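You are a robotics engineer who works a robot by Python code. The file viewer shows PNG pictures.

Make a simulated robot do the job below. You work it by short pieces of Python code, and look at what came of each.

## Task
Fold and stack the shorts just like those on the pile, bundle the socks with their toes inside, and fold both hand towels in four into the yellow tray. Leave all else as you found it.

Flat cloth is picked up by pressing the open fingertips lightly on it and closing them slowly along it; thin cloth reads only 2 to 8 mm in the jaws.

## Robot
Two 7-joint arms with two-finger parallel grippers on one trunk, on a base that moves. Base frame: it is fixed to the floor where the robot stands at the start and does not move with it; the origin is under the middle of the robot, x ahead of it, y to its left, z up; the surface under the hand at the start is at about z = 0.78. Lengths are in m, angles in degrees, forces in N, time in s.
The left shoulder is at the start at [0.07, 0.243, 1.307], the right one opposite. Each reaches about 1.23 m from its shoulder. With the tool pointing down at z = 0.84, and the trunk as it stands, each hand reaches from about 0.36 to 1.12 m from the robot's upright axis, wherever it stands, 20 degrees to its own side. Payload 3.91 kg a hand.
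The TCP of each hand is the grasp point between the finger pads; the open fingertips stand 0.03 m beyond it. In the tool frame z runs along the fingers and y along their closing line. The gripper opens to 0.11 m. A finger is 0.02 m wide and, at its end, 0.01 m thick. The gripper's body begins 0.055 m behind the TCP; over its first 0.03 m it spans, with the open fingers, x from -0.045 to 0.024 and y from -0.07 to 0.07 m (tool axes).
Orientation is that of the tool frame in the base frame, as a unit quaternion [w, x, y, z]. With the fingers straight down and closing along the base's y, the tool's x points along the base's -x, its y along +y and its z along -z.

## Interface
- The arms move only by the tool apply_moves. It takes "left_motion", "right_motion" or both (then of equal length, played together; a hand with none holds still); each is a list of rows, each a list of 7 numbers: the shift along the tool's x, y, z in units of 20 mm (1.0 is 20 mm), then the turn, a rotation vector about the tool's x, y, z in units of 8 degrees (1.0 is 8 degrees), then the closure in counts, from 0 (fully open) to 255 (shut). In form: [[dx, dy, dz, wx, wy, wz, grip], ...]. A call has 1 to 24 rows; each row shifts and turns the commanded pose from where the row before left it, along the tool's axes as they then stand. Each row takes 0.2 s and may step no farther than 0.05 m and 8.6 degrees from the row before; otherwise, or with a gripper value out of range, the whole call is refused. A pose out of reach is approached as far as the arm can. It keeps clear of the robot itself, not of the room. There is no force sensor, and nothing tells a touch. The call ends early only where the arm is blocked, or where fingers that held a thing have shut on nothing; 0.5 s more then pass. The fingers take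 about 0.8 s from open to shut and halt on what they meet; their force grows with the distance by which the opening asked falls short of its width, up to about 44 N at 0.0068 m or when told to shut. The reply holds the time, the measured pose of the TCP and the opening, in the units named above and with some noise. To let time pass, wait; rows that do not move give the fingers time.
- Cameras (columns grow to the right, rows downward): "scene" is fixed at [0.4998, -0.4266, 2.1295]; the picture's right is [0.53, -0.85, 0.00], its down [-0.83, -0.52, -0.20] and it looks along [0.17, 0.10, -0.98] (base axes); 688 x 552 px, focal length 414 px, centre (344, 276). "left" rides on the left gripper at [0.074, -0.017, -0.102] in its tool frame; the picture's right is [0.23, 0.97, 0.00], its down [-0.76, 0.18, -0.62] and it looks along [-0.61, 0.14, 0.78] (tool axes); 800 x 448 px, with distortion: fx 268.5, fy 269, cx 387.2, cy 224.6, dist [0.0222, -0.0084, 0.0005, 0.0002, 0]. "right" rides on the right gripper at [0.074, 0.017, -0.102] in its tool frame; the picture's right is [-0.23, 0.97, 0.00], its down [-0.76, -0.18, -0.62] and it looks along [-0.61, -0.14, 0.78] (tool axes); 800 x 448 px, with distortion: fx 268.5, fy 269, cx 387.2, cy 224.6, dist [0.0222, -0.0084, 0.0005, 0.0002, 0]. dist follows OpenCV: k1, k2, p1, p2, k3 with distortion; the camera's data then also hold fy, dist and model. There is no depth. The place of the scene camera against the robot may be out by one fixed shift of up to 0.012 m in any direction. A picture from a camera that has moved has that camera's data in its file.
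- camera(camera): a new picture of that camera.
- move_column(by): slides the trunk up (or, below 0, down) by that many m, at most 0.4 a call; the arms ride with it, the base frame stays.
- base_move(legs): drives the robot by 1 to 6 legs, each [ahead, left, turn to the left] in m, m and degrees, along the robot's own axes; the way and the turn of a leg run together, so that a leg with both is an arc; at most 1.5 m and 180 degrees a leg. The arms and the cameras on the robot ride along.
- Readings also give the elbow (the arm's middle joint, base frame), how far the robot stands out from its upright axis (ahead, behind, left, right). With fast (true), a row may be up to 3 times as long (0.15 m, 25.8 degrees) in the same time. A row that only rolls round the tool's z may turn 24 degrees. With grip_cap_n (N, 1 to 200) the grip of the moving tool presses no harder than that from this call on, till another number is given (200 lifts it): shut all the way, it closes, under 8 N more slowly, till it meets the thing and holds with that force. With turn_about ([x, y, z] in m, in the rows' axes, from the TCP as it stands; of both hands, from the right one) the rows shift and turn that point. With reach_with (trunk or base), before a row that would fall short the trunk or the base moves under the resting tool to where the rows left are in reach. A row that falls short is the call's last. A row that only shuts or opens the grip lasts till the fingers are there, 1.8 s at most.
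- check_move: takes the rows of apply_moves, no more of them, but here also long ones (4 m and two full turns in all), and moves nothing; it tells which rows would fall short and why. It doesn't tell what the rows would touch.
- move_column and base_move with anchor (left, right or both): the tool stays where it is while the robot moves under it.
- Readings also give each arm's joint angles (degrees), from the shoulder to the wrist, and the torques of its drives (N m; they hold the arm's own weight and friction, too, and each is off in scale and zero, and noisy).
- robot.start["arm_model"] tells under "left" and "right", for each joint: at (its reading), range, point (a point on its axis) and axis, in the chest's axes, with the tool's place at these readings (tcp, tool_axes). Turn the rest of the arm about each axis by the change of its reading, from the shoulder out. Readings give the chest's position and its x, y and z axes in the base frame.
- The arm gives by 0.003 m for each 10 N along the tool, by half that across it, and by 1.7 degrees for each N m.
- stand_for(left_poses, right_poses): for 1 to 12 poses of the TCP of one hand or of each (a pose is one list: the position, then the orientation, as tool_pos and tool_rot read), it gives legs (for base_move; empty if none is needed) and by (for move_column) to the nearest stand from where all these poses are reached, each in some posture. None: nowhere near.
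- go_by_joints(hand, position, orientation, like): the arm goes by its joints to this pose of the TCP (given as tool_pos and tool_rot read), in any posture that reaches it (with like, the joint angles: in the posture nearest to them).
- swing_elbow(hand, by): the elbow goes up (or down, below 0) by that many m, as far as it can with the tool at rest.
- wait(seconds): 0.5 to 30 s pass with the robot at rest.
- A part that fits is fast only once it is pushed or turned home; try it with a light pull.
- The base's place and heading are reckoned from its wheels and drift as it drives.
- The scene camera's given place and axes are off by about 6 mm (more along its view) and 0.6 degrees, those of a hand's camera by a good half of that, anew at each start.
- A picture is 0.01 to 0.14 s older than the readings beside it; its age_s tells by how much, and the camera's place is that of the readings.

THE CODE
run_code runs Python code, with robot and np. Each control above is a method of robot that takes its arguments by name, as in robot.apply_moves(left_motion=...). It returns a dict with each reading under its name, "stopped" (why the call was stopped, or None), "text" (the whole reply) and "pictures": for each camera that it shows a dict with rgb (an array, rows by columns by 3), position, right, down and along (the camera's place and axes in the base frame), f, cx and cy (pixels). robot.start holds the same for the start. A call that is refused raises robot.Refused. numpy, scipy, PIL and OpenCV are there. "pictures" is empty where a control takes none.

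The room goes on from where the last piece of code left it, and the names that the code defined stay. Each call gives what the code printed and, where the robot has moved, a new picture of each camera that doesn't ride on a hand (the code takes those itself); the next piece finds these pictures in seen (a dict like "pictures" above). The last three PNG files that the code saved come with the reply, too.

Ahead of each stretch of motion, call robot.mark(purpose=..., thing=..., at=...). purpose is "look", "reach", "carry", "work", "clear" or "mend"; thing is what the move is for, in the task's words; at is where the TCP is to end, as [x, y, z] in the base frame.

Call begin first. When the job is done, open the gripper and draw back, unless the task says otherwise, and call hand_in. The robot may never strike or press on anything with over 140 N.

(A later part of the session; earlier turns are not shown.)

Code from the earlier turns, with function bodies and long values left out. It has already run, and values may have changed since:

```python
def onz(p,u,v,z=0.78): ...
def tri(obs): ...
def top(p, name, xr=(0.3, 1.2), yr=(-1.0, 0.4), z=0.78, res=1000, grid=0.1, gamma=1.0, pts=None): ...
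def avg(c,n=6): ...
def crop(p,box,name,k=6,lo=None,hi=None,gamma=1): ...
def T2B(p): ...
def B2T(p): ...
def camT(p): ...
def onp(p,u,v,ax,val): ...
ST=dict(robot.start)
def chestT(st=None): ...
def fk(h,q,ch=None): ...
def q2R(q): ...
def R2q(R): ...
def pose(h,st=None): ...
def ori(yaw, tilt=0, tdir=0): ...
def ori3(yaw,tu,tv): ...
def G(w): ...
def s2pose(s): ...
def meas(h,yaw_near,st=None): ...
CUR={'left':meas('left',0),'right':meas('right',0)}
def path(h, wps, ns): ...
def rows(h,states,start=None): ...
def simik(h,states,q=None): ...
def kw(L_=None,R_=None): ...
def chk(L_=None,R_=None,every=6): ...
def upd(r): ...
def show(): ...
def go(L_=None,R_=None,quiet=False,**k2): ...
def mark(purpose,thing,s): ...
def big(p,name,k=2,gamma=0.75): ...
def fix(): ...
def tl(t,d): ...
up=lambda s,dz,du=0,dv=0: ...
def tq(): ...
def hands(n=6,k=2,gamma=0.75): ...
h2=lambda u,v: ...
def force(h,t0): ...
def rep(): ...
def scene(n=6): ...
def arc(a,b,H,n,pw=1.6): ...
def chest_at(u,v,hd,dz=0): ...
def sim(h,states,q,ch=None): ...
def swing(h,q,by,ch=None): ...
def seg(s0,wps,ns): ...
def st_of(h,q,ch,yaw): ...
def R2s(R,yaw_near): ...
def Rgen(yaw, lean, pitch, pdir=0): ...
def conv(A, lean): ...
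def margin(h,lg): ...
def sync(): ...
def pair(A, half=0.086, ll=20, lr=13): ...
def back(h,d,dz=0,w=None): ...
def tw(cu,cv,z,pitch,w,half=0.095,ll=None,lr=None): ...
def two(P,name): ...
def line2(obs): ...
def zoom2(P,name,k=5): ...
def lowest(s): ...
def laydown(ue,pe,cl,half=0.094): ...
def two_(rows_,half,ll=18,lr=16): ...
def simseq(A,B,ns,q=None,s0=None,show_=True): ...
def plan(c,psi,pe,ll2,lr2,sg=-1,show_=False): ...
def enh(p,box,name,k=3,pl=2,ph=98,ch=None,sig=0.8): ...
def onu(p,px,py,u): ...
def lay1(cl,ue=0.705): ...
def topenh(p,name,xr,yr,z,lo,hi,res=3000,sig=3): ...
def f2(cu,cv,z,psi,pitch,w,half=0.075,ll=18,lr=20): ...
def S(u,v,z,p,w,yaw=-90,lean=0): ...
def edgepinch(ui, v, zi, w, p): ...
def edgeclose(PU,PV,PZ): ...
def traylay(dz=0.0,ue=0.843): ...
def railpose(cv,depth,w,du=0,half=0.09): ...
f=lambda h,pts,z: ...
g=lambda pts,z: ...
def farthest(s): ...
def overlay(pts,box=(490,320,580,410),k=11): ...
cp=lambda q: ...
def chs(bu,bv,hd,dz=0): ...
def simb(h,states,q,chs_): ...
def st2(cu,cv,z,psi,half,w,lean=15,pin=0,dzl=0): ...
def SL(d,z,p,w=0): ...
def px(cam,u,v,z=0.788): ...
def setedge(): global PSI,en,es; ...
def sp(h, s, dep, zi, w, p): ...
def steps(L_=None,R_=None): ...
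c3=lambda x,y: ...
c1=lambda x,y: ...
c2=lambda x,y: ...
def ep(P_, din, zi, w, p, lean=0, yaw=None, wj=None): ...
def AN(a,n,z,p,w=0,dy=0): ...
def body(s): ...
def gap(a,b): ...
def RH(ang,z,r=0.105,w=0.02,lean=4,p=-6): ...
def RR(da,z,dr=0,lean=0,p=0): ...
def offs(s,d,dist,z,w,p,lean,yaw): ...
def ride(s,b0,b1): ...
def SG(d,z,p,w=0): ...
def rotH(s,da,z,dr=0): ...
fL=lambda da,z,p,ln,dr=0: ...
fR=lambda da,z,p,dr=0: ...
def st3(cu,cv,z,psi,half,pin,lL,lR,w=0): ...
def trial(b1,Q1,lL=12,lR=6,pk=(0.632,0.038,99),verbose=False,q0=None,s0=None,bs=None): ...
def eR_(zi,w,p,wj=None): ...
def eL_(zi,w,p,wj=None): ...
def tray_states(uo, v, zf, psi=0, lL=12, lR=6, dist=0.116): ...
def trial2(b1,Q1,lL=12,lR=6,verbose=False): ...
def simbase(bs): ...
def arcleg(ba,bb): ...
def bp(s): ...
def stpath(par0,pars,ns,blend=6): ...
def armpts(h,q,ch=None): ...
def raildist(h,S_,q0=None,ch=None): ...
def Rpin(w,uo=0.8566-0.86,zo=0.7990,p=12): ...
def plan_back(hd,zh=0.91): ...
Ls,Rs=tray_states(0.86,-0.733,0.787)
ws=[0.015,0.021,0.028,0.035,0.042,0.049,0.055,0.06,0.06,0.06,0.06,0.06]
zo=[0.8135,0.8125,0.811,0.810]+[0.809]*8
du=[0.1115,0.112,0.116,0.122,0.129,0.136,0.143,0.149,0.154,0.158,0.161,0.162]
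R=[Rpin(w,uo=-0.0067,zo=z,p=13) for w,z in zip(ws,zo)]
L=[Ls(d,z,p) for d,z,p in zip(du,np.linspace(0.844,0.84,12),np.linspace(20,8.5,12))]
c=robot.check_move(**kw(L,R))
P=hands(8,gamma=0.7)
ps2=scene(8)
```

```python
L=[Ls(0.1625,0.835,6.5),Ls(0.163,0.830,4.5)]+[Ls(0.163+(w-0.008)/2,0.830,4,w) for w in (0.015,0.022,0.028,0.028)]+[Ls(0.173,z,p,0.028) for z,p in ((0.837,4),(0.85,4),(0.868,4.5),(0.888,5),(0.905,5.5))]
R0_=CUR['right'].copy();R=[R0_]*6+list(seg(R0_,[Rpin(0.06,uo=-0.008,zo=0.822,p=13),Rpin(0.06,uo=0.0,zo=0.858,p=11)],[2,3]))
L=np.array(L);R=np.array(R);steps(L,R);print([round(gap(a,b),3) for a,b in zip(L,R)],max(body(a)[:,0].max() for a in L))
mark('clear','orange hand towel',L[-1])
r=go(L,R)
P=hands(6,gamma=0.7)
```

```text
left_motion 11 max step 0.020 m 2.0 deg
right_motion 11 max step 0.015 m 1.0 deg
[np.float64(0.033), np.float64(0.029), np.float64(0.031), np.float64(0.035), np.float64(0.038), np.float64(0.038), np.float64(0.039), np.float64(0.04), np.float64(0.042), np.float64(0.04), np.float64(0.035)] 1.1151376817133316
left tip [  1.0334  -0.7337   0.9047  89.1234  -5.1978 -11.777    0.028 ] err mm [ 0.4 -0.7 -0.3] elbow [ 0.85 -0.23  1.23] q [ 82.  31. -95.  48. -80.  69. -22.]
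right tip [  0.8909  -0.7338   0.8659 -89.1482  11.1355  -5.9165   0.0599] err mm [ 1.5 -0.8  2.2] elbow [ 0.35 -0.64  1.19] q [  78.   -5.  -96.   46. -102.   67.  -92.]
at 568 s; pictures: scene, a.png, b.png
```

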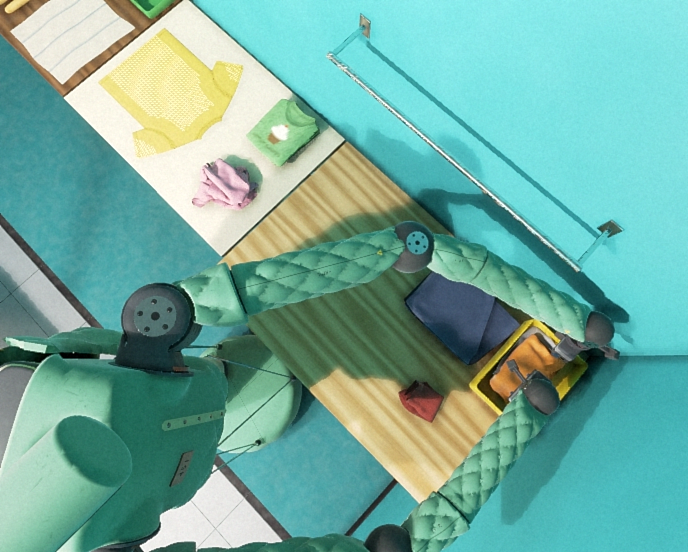

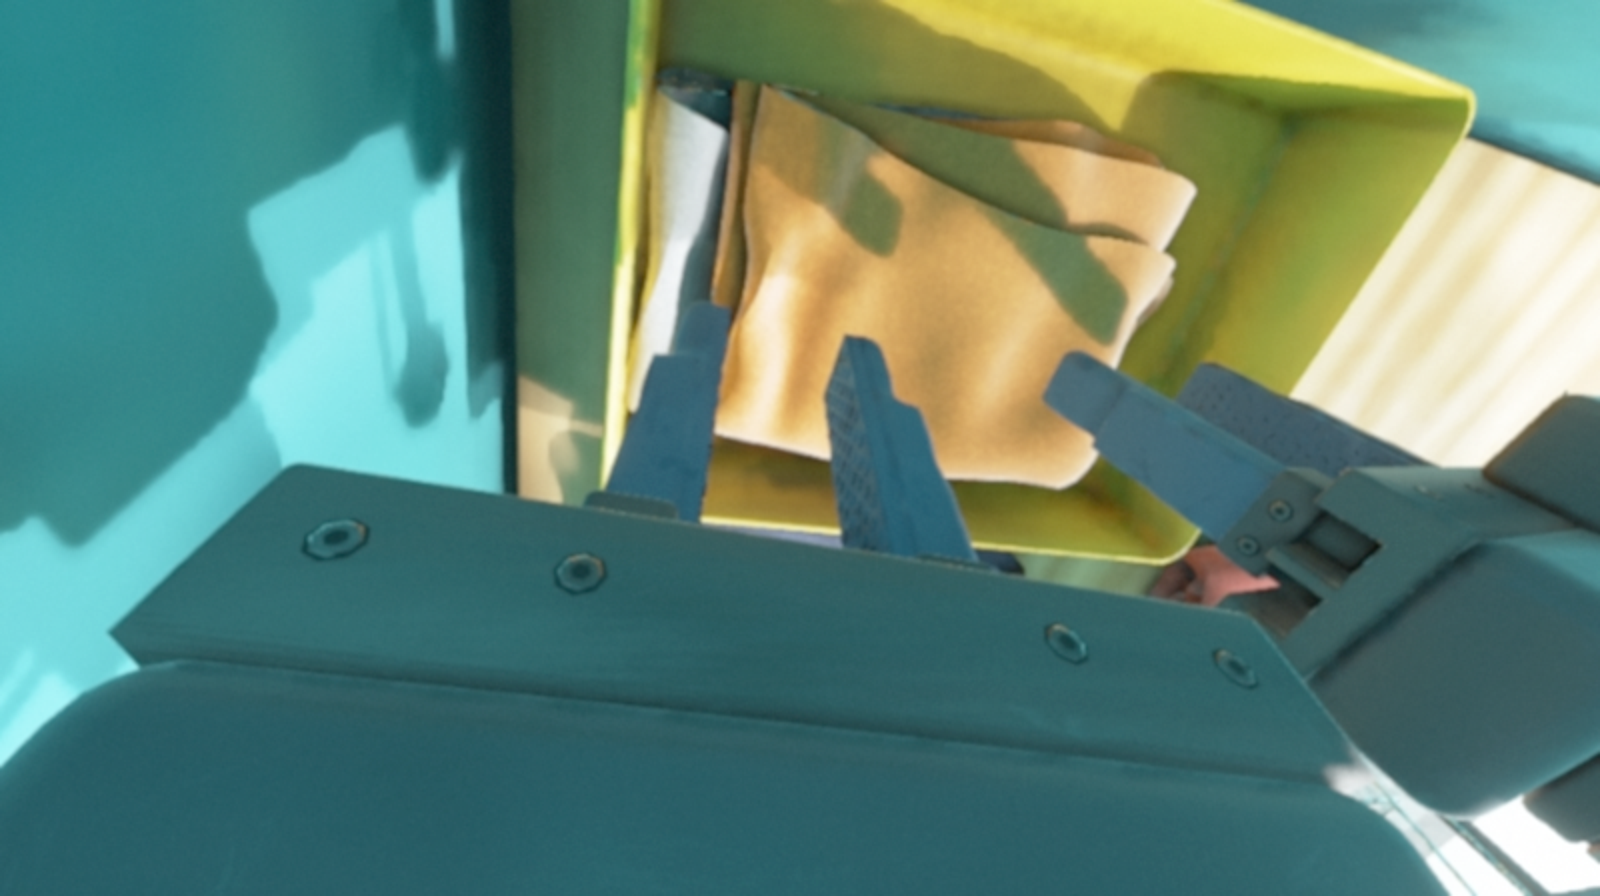

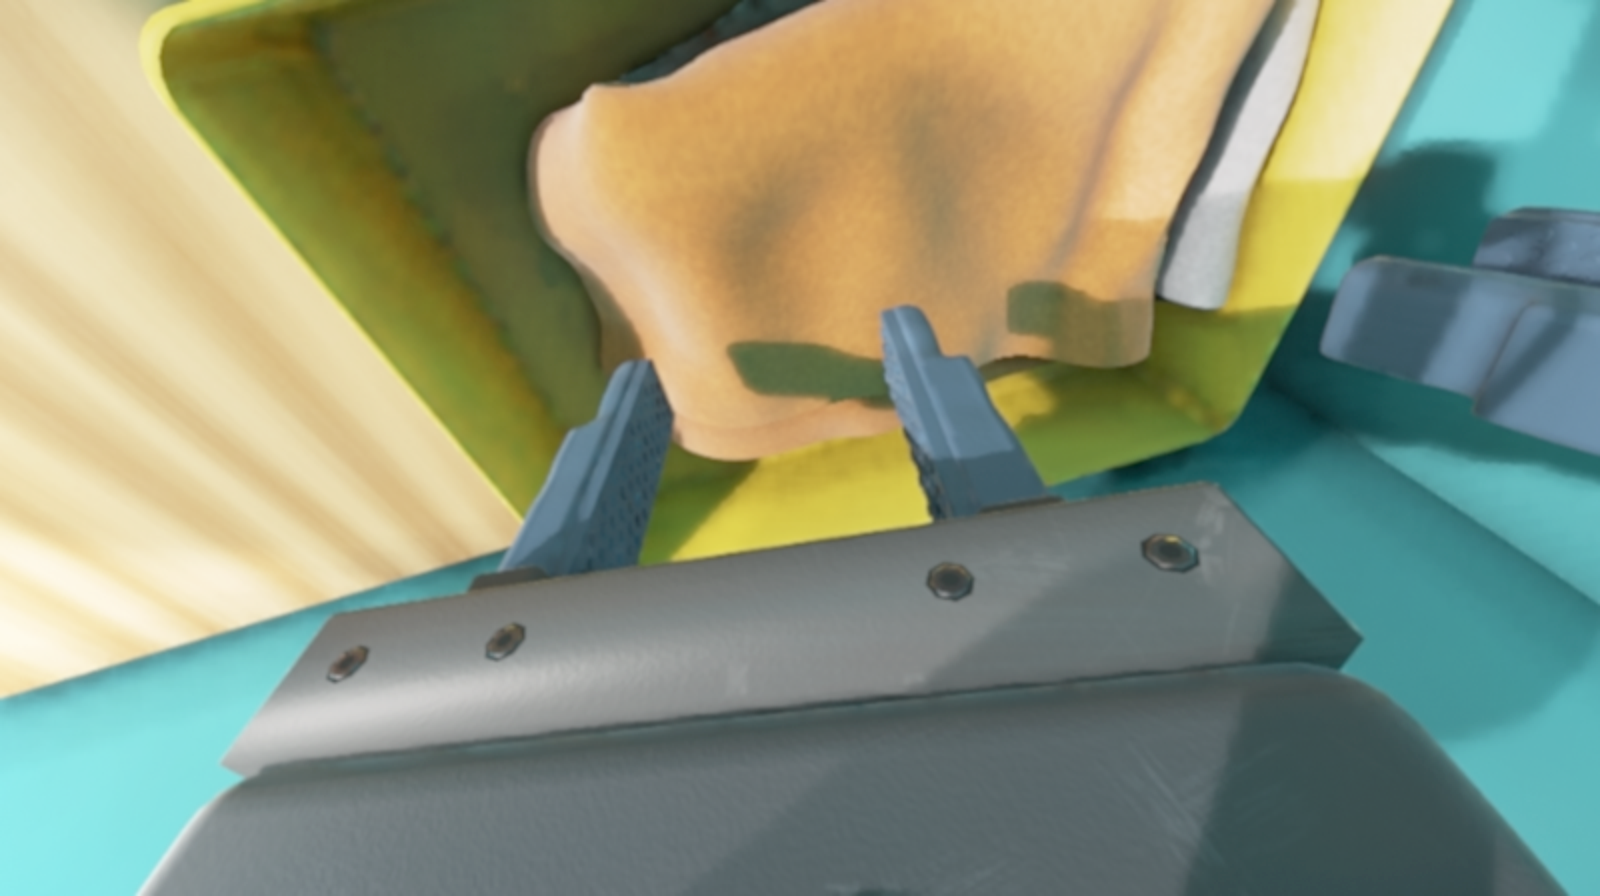

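```python
P=hands(10,gamma=0.7)
for nm,a,b in [('grey top corner',(660,90),(1224,308)),('orange G top',(762,88),(1148,360)),('orange L1 corner',(1172,262),(676,412))]:
    X,e=tri([(P['left'],a[0]/2,a[1]/2),(P['right'],b[0]/2,b[1]/2)]);print(nm,X.round(3),np.round(e,4))
for nm,q in [('tube end',(535,150)),('tube kink',(590,90)),('stub',(600,345)),('stub2',(575,270)),('grey tube corner',(625,80))]:
    print(nm,[onz(P['right'],q[0]/2,q[1]/2,z).round(3) for z in (0.79,0.81,0.83)])
print(P['right']['position'])
crop(P['right'],(230,10,430,250),'a.png',5,gamma=0.6);crop(P['left'],(500,40,640,260),'b.png',5,gamma=0.7);
ps2=scene(10);top(ps2,'c.png',xr=(0.78,1.12),yr=(-0.87,-0.62),z=0.81,res=3000,grid=0.02,gamma=0.7);
```

```text
grey top corner [ 1.076 -0.797  0.832] [0.0014 0.0014]
orange G top [ 1.043 -0.805  0.838] [0.0003 0.0003]
orange L1 corner [ 0.85  -0.78   0.817] [0.0032 0.0032]
tube end [array([ 0.84 , -0.683,  0.79 ]), array([ 0.844, -0.68 ,  0.81 ]), array([ 0.849, -0.676,  0.83 ])]
tube kink [array([ 0.863, -0.673,  0.79 ]), array([ 0.865, -0.67 ,  0.81 ]), array([ 0.867, -0.668,  0.83 ])]
stub [array([ 0.83 , -0.754,  0.79 ]), array([ 0.835, -0.743,  0.81 ]), array([ 0.841, -0.732,  0.83 ])]
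stub2 [array([ 0.835, -0.722,  0.79 ]), array([ 0.839, -0.715,  0.81 ]), array([ 0.844, -0.707,  0.83 ])]
grey tube corner [array([ 0.874, -0.673,  0.79 ]), array([ 0.875, -0.67 ,  0.81 ]), array([ 0.876, -0.668,  0.83 ])]
[ 0.8825 -0.6472  0.991 ]
at 568 s; pictures: a.png, b.png, c.png
```

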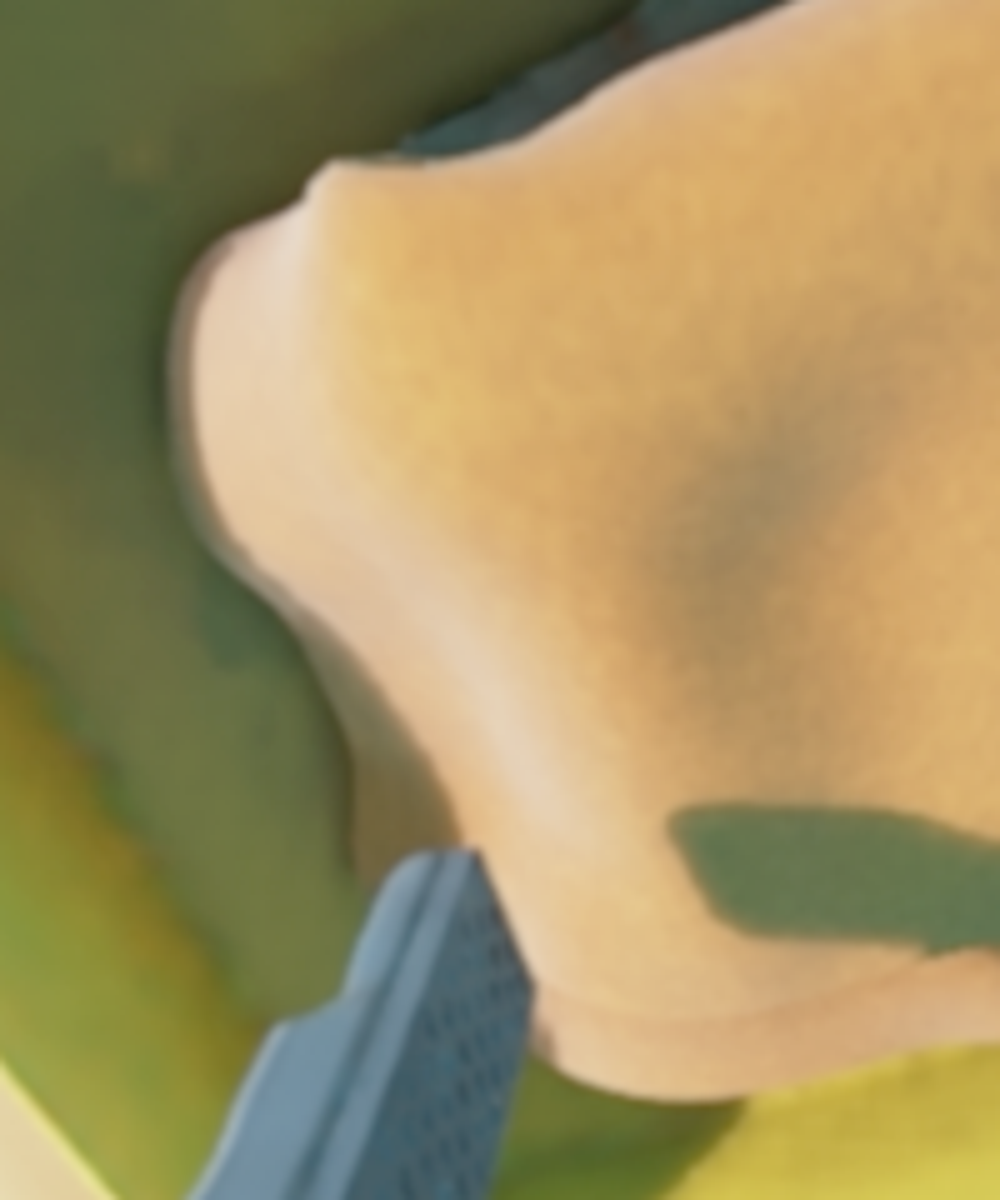

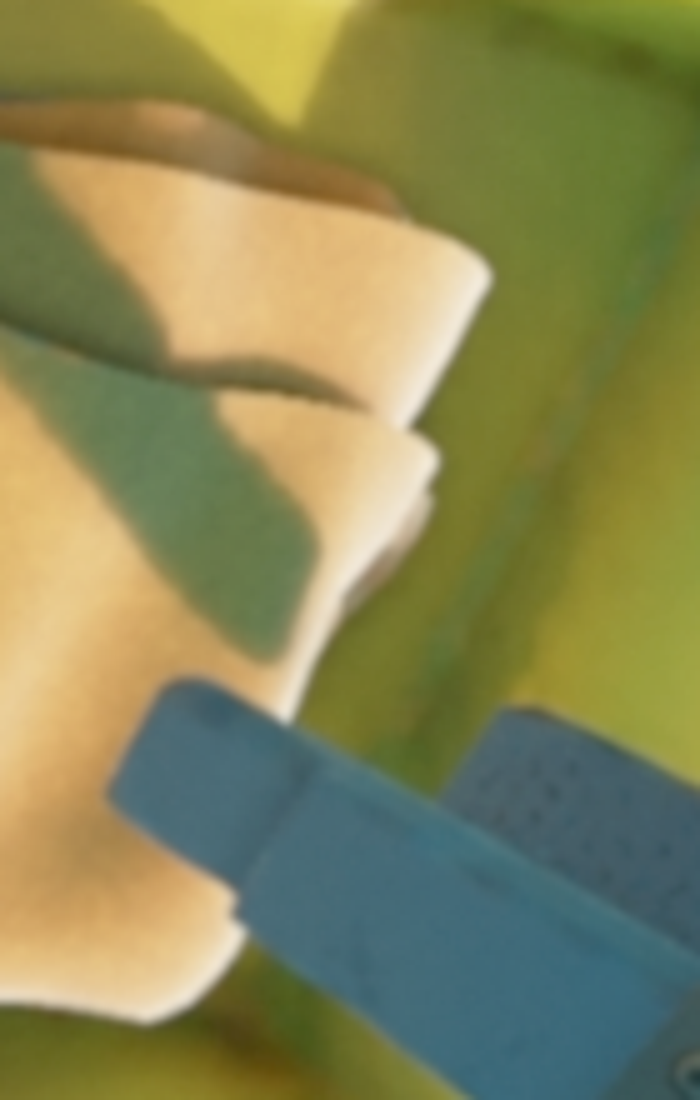

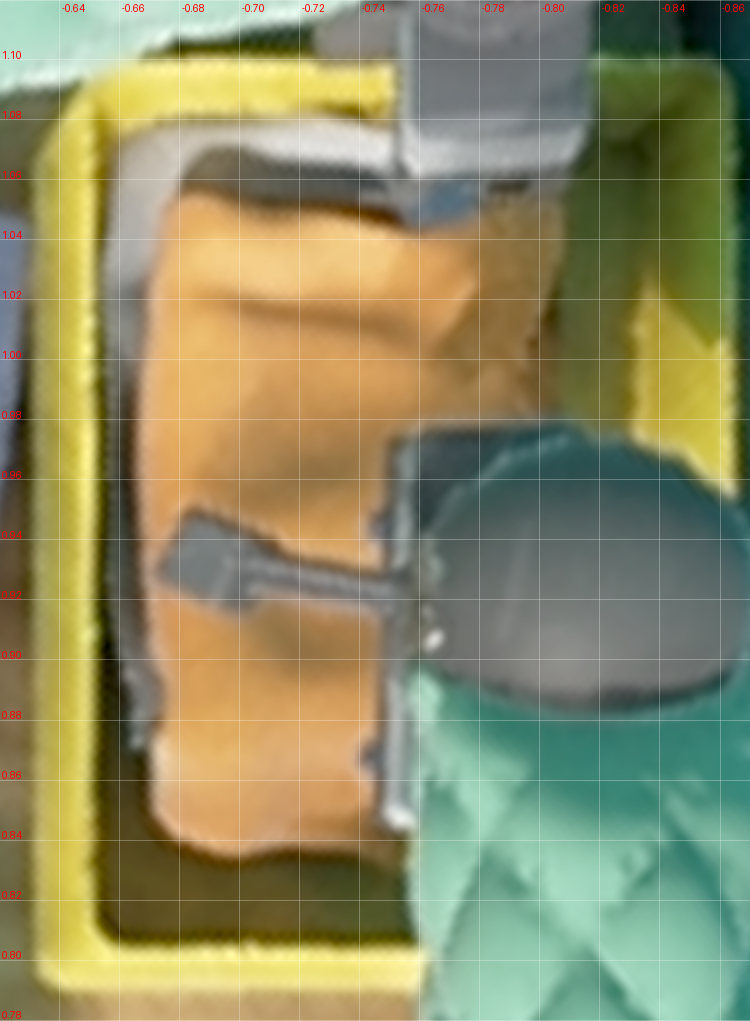

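```python
show()
tgt=st3(0.83,-0.745,0.93,0,0,17,12,6,0.08)[1]
R=path('right',[tgt],[5]);steps(None,R)
lg=sim('right',R,ST['right_joint angles']);print(margin('right',lg),min(gap(CUR['left'],b) for b in R),min(body(b)[:,1].min() for b in R))
if min(l[1][1] for l in lg)>-0.73:
    mark('clear','orange hand towel',R[-1])
    r=go(None,R)
    P=hands(10,gamma=0.65)
    ps2=scene(10);top(ps2,'c.png',xr=(0.78,1.12),yr=(-0.87,-0.62),z=0.81,res=3000,grid=0.02,gamma=0.7);
```

```text
left tip [  1.0334  -0.7337   0.9047  89.1234  -5.1978 -11.777    0.028 ] err mm [ 0.4 -0.7 -0.3] elbow [ 0.85 -0.23  1.23] q [ 82.  31. -95.  48. -80.  69. -22.]
right tip [  0.8909  -0.7338   0.8659 -89.1482  11.1355  -5.9165   0.0599] err mm [ 1.5 -0.8  2.2] elbow [ 0.35 -0.64  1.19] q [  78.   -5.  -96.   46. -102.   67.  -92.]
right_motion 5 max step 0.018 m 1.2 deg
margin [89. 21. 52. 48. 61. 49. 82.] elbow zmin 1.19 vmin -0.72 err 0.000 maxdq 5 0.046905377187711254 -0.7833960761841141
left tip [  1.0335  -0.7337   0.9048  89.1234  -5.1978 -11.777    0.028 ] err mm [ 0.5 -0.7 -0.2] elbow [ 0.85 -0.23  1.23] q [ 82.  31. -95.  48. -80.  69. -22.]
right tip [  0.8309  -0.7461   0.9327 -89.066   17.248   -6.0446   0.0806] err mm [ 0.9 -1.1  2.7] elbow [ 0.26 -0.72  1.23] q [  82.    8.  -94.   67. -104.   65.  -83.]
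at 569 s; pictures: scene, a.png, b.png, c.png
```

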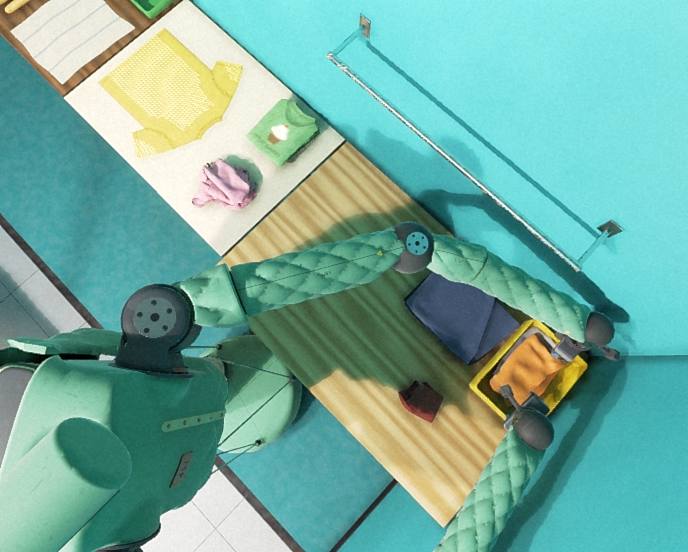

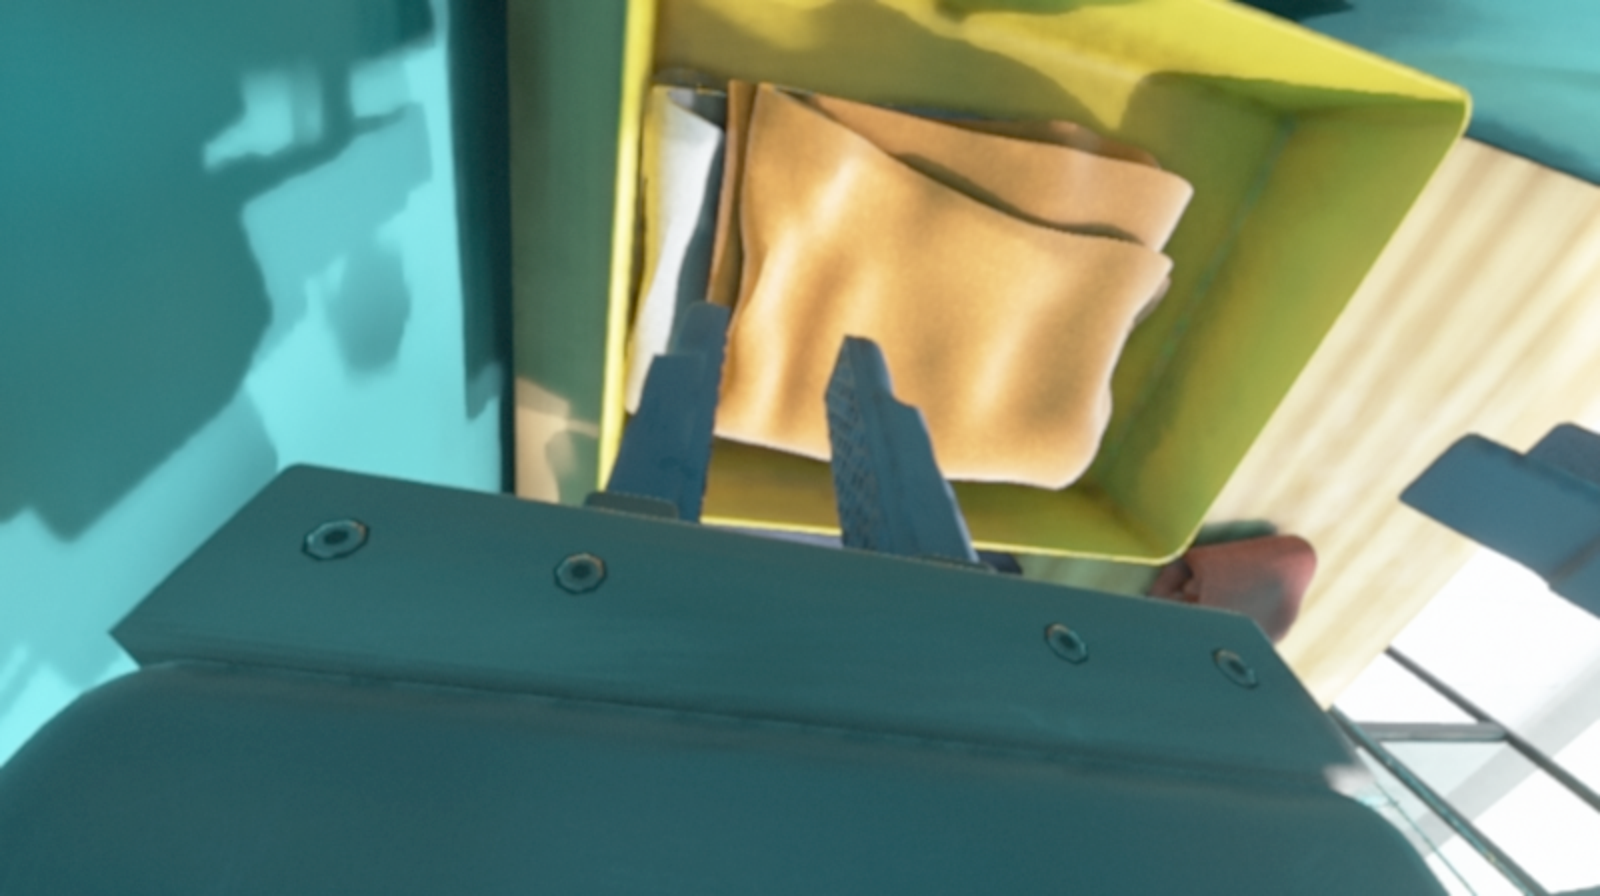

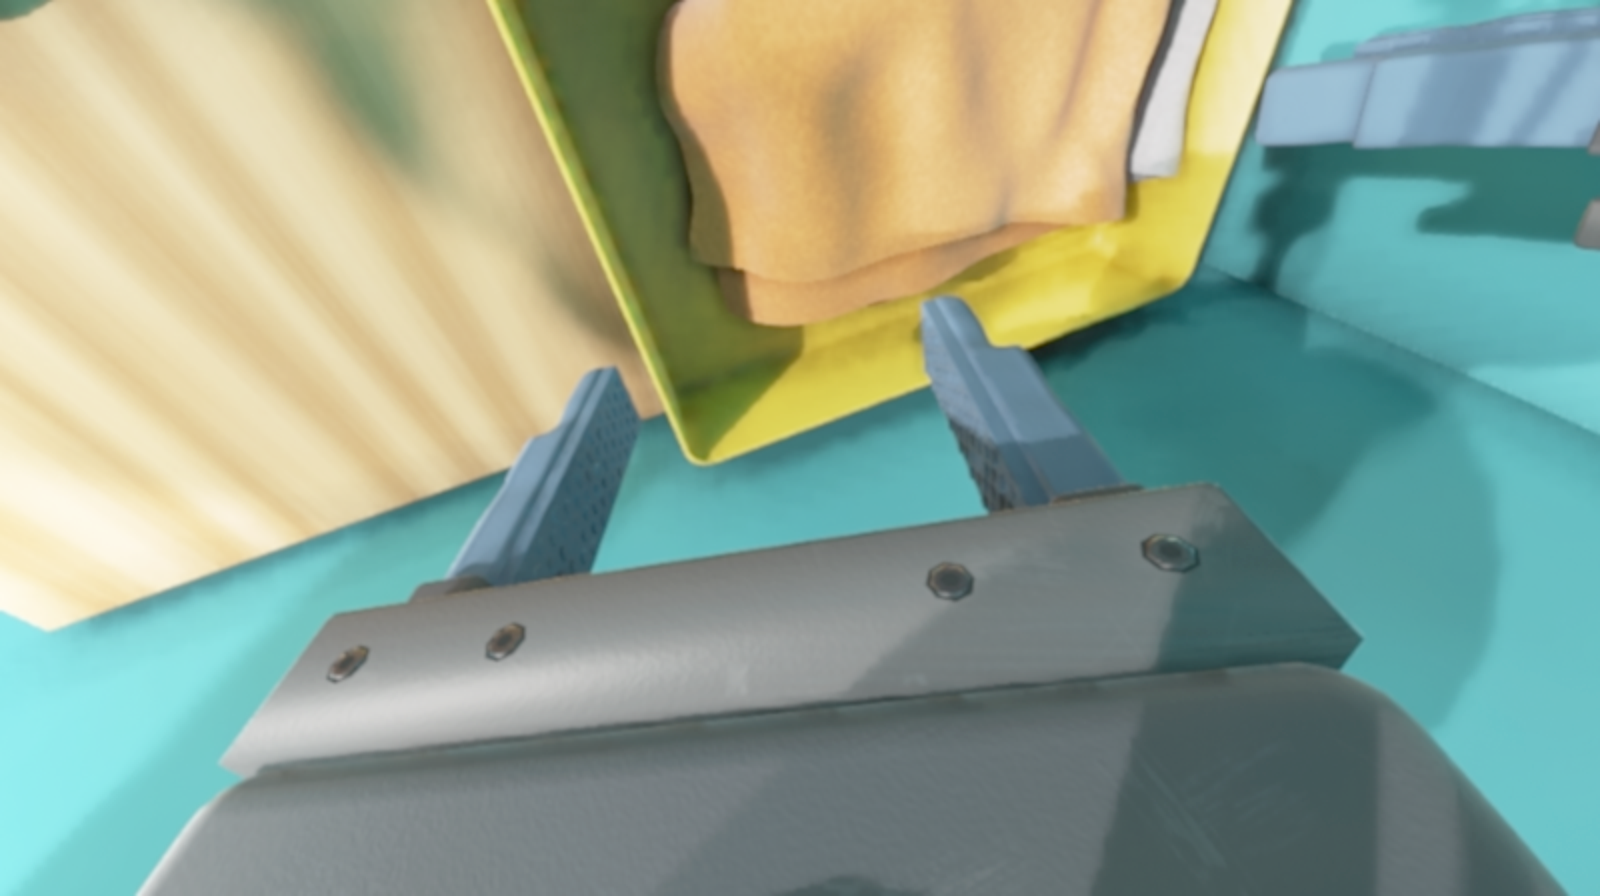

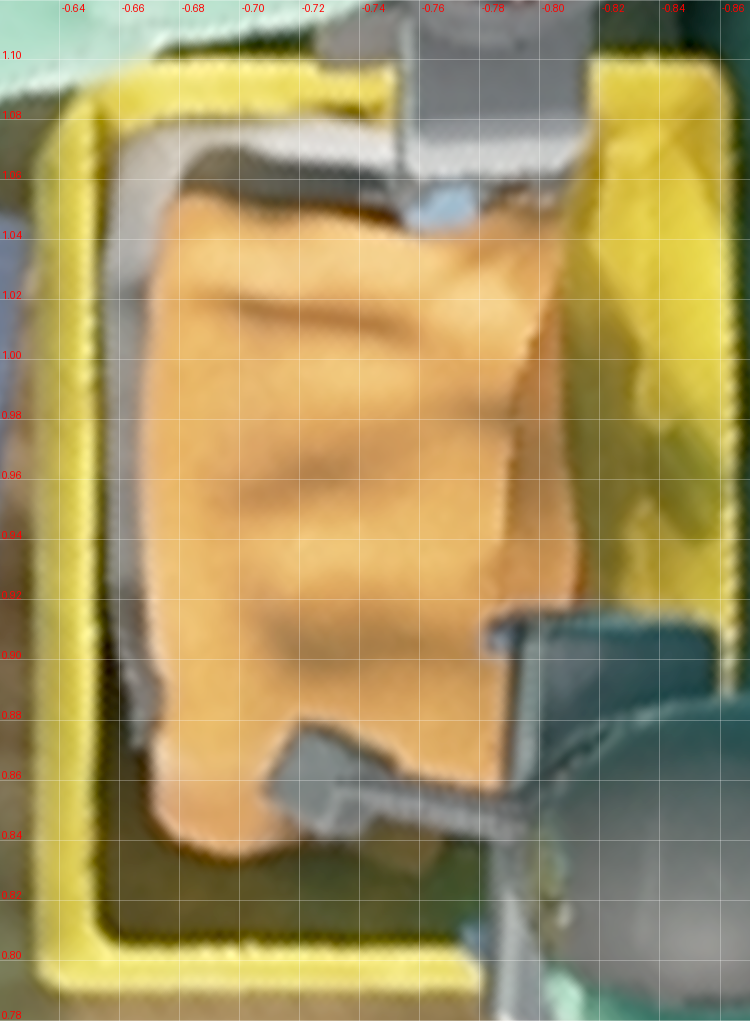

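```python
Ls,Rs=tray_states(0.86,-0.735,0.787,0,10,6)
t0={h:np.array(ST[h+'_joint torques']) for h in CUR}
L=path('left',[Ls(0.152,0.855,3,0.028),Ls(0.15,0.82,2,0.028)],[3,5]);steps(L,None)
print([round(gap(a,CUR['right']),3) for a in L],round(gap(Ls(0.125,0.816,2,0.028),CUR['right']),3))
c=robot.check_move(**kw(L,None));print(c['text'][:200])
if 'every row' in c['text']:
    mark('mend','hand towels in the tray',L[-1])
    r=go(L,None,quiet=True);rep()
    P=hands(4,gamma=0.65)
```

```text
left_motion 8 max step 0.022 m 1.4 deg
[np.float64(0.087), np.float64(0.073), np.float64(0.067), np.float64(0.067), np.float64(0.066), np.float64(0.065), np.float64(0.065), np.float64(0.065)] 0.04
every row is in reach
left cmd z 0.8200 meas z 0.8204 err [ 1.  -0.2  0.4] F [ 1.2 -3.4  0.5] w 0.028
right cmd z 0.9300 meas z 0.9326 err [ 1.  -1.1  2.6] F [0.6 1.5 0.8] w 0.0806
at 571 s; pictures: scene, a.png, b.png
```

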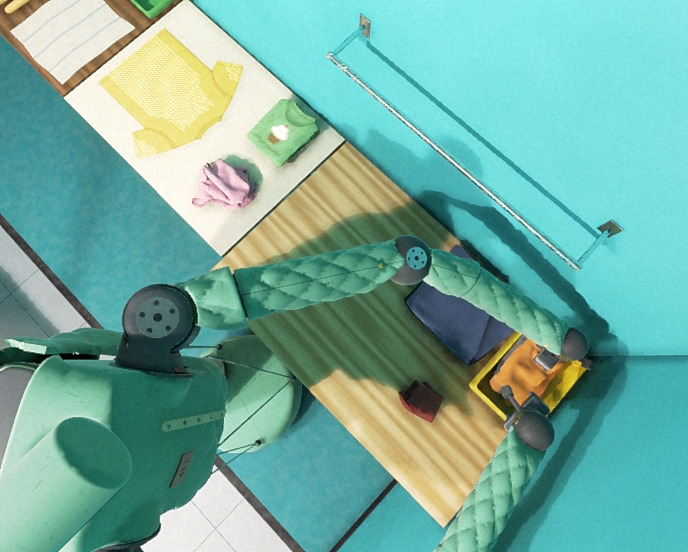

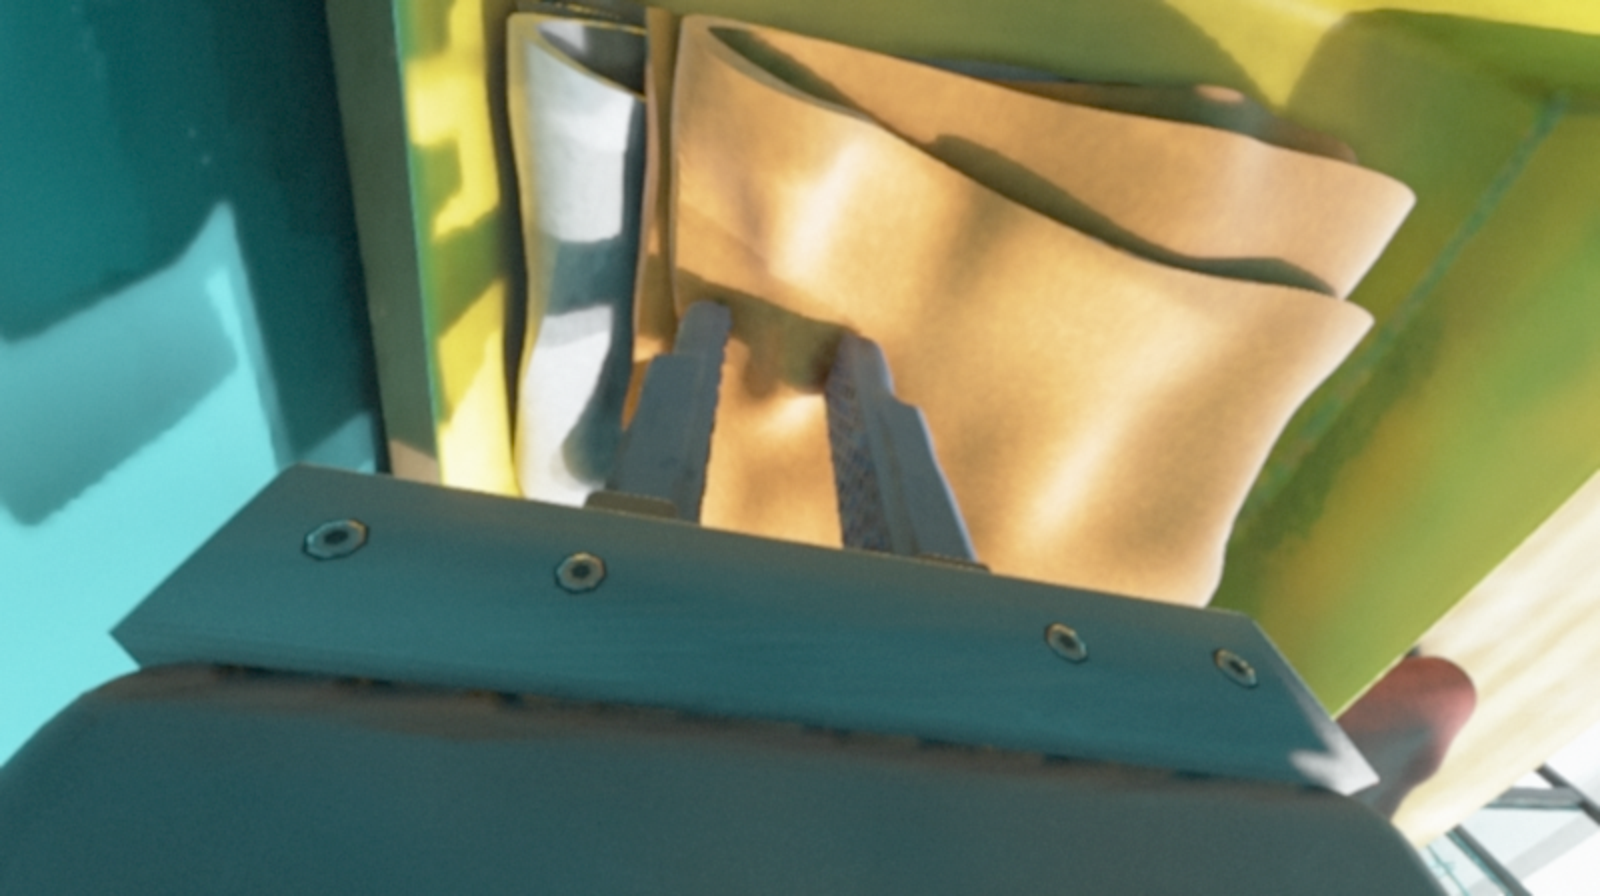

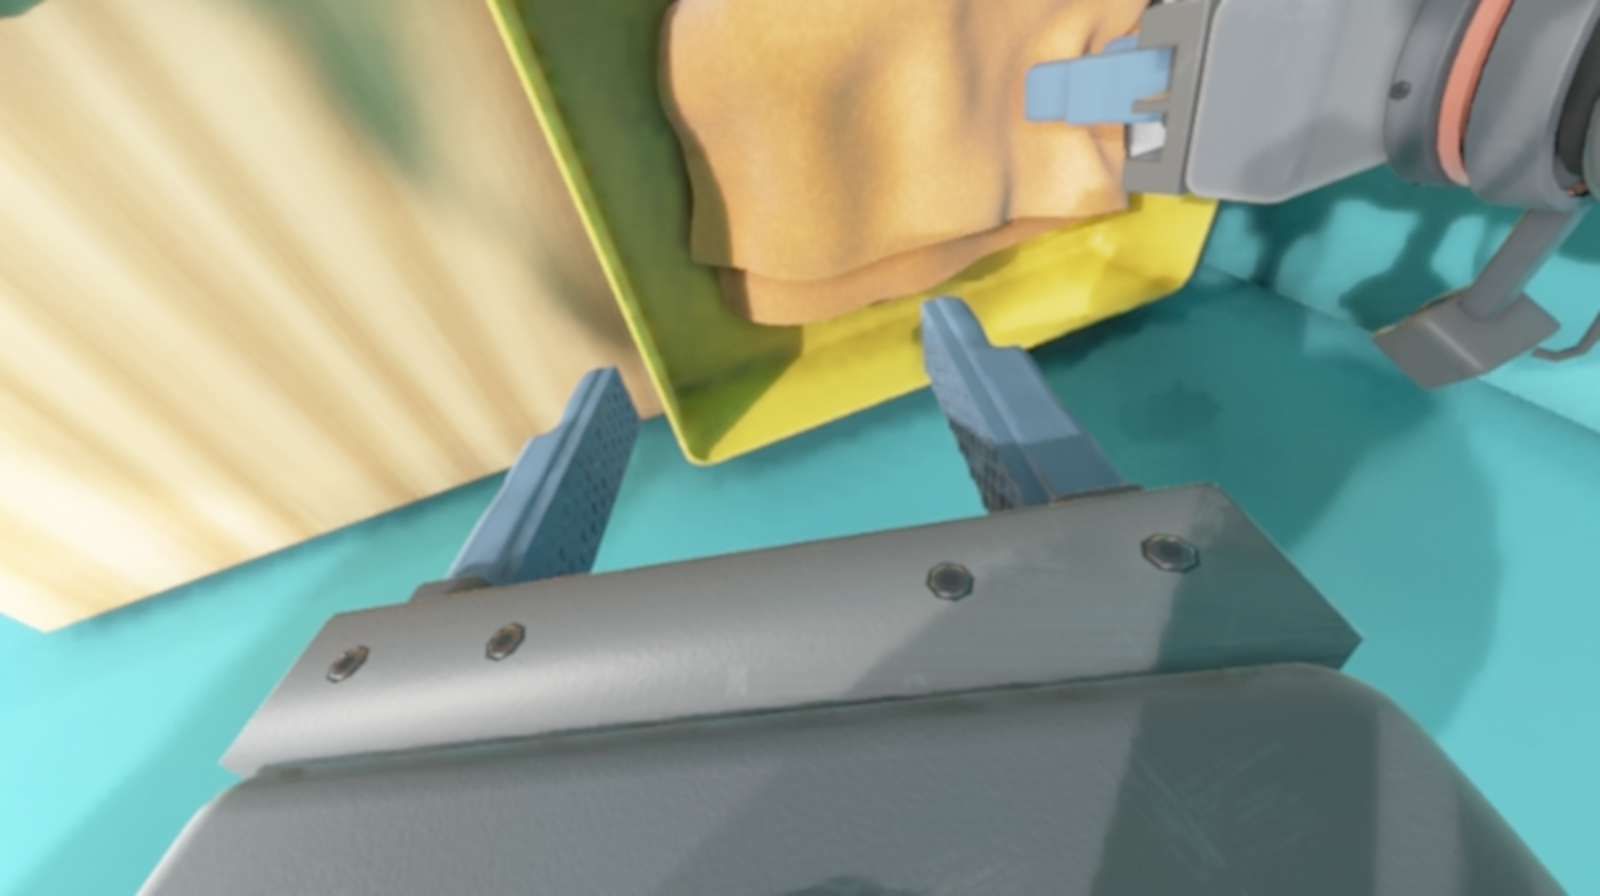

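```python
L=path('left',[Ls(0.15,0.816,2,0.028),Ls(0.136,0.816,2,0.028)],[2,5])
mark('mend','hand towels in the tray',L[-1])
r=go(L,None,quiet=True);rep()
P=hands(4,gamma=0.65)
```

```text
left cmd z 0.8160 meas z 0.8162 err [ 2.3 -0.2  0.2] F [ 3.  -4.4  1.2] w 0.028
right cmd z 0.9300 meas z 0.9325 err [ 1.1 -1.1  2.5] F [ 2.4  0.6 -1. ] w 0.0806
at 573 s; pictures: scene, a.png, b.png
```

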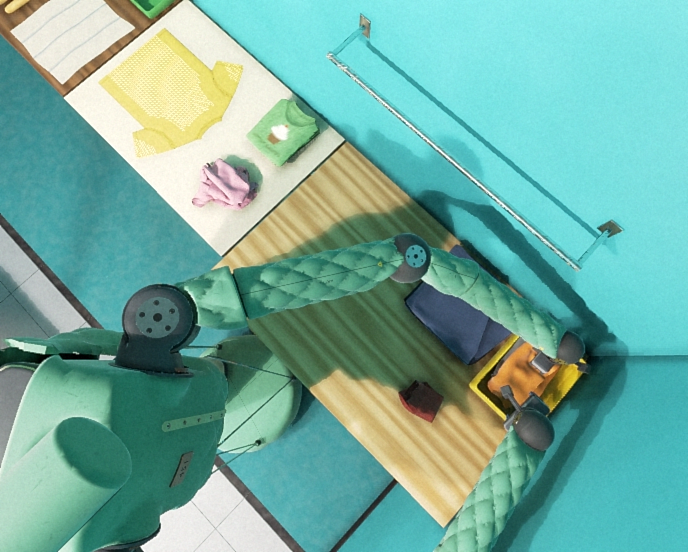

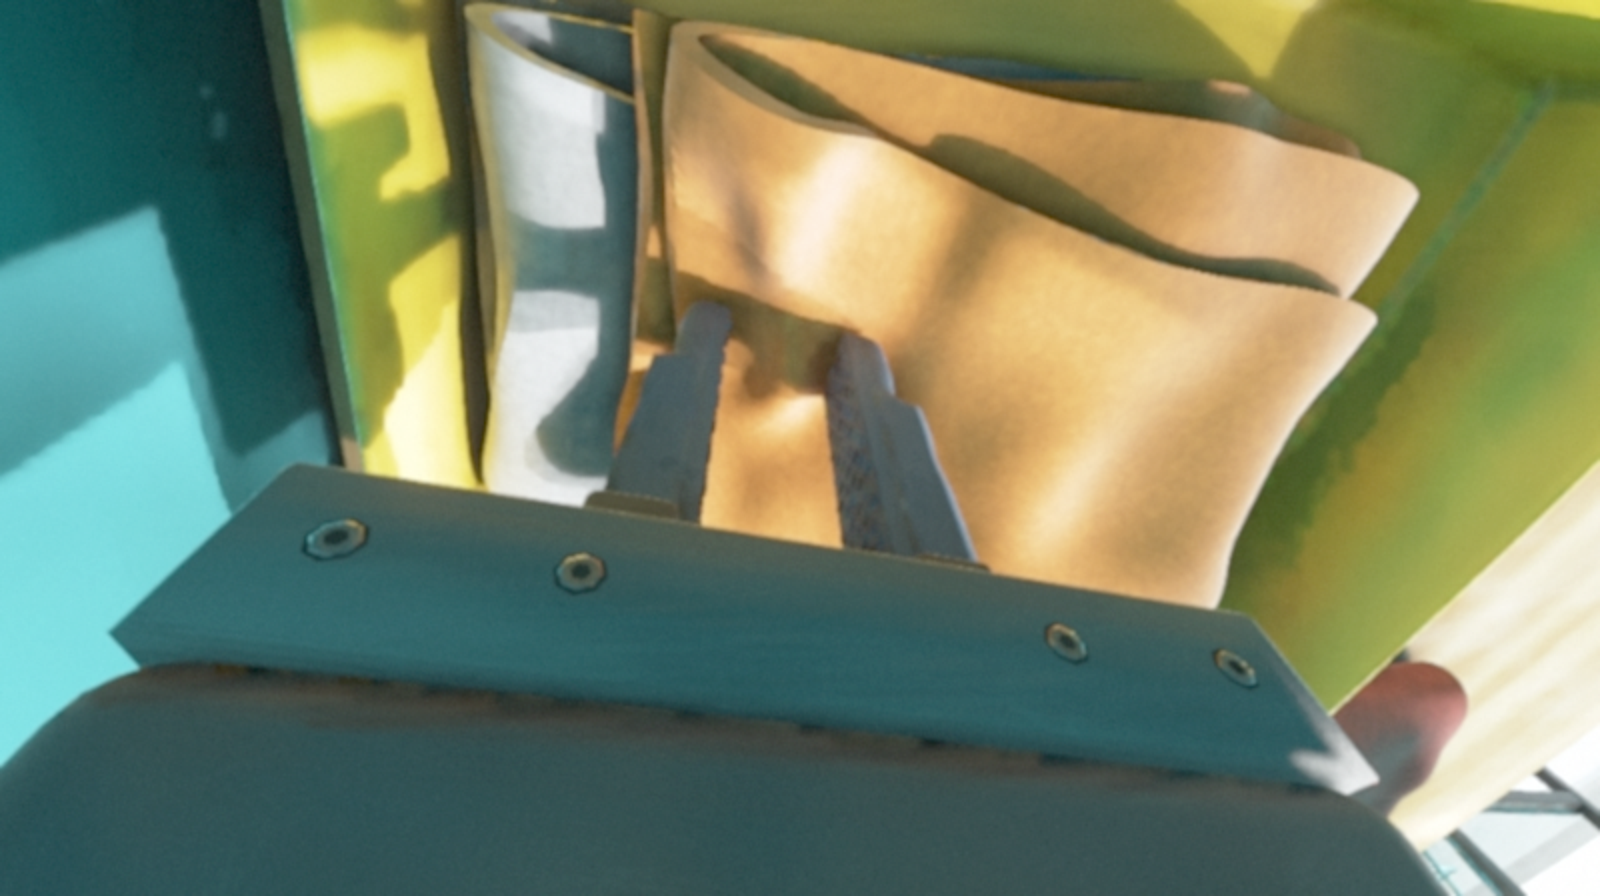

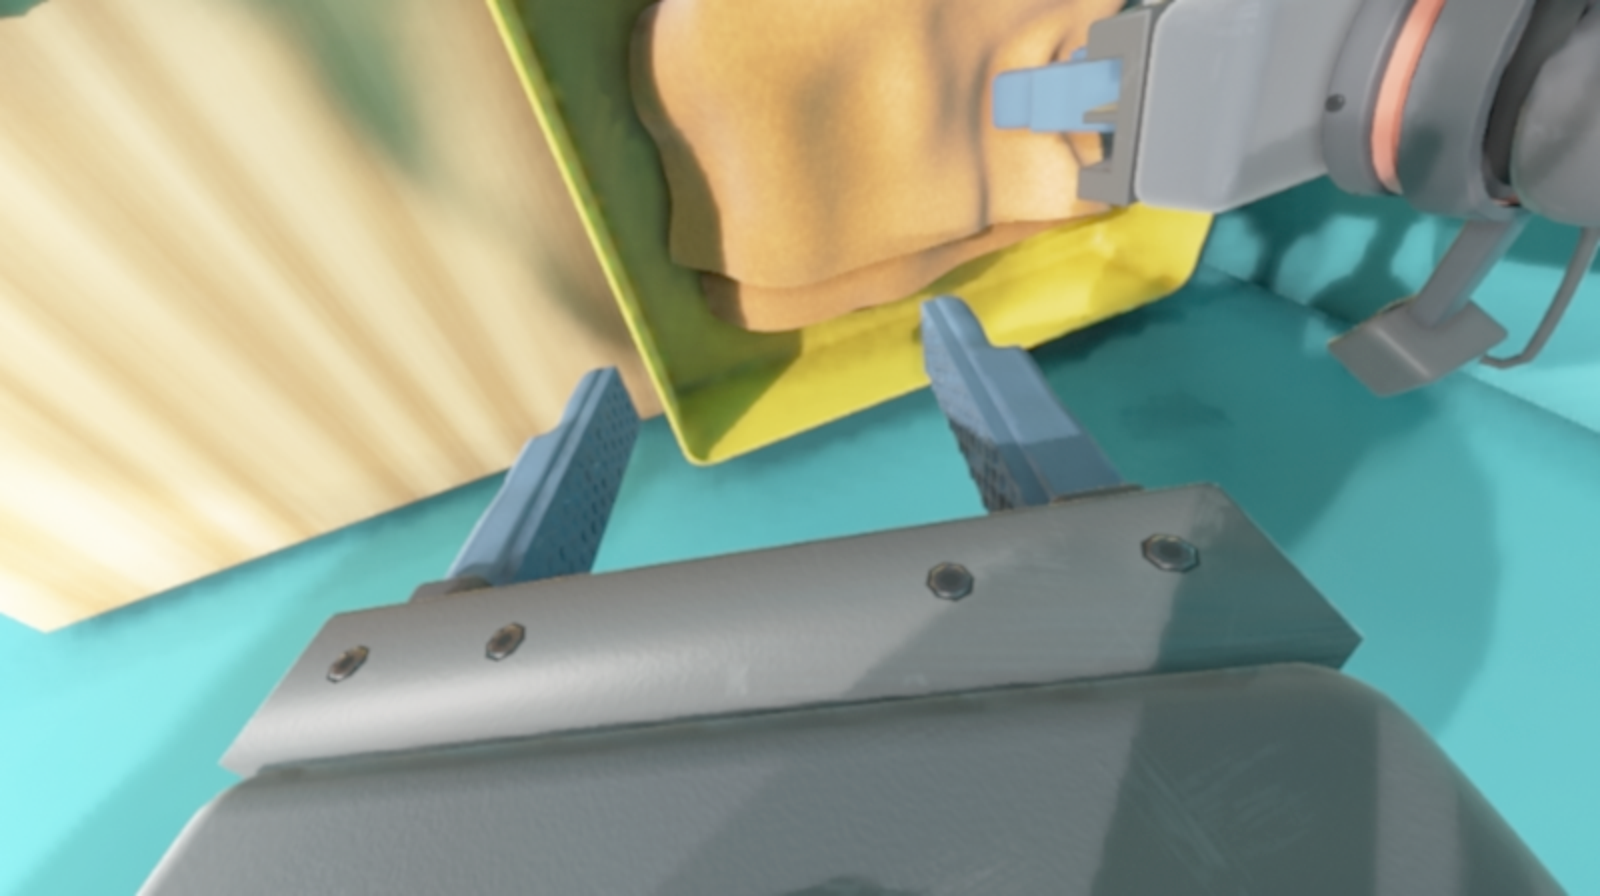

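```python
print([onz(P['right'],x/2,y/2,0.80).round(3) for x,y in [(672,262),(635,50),(705,300)]])
L=path('left',[Ls(0.1235,0.816,2,0.028)],[4])
L=np.vstack([L,L[-1:],seg(L[-1],[Ls(0.1245,0.84,2,0.028),Ls(0.15,0.905,6,0.06)],[3,4])]);steps(L,None);print(min(gap(a,CUR['right']) for a in L))
mark('mend','hand towels in the tray',L[3])
r=go(L,None)
P=hands(8,gamma=0.65)
ps2=scene(10);top(ps2,'c.png',xr=(0.78,1.12),yr=(-0.87,-0.62),z=0.81,res=3000,grid=0.02,gamma=0.7);
```

```text
[array([ 0.819, -0.764,  0.8  ]), array([ 0.832, -0.684,  0.8  ]), array([ 0.829, -0.788,  0.8  ])]
left_motion 12 max step 0.022 m 1.5 deg
0.03833209460741341
left tip [ 1.0109 -0.7354  0.905  89.4656 -5.844  -9.9007  0.0599] err mm [ 0.9 -0.4  0. ] elbow [ 0.85 -0.23  1.23] q [ 82.  31. -94.  50. -81.  70. -19.]
right tip [  0.8311  -0.7461   0.9325 -89.066   17.2305  -5.8833   0.0806] err mm [ 1.1 -1.1  2.5] elbow [ 0.26 -0.72  1.23] q [  82.    8.  -94.   67. -104.   65.  -83.]
at 576 s; pictures: scene, a.png, b.png, c.png
```

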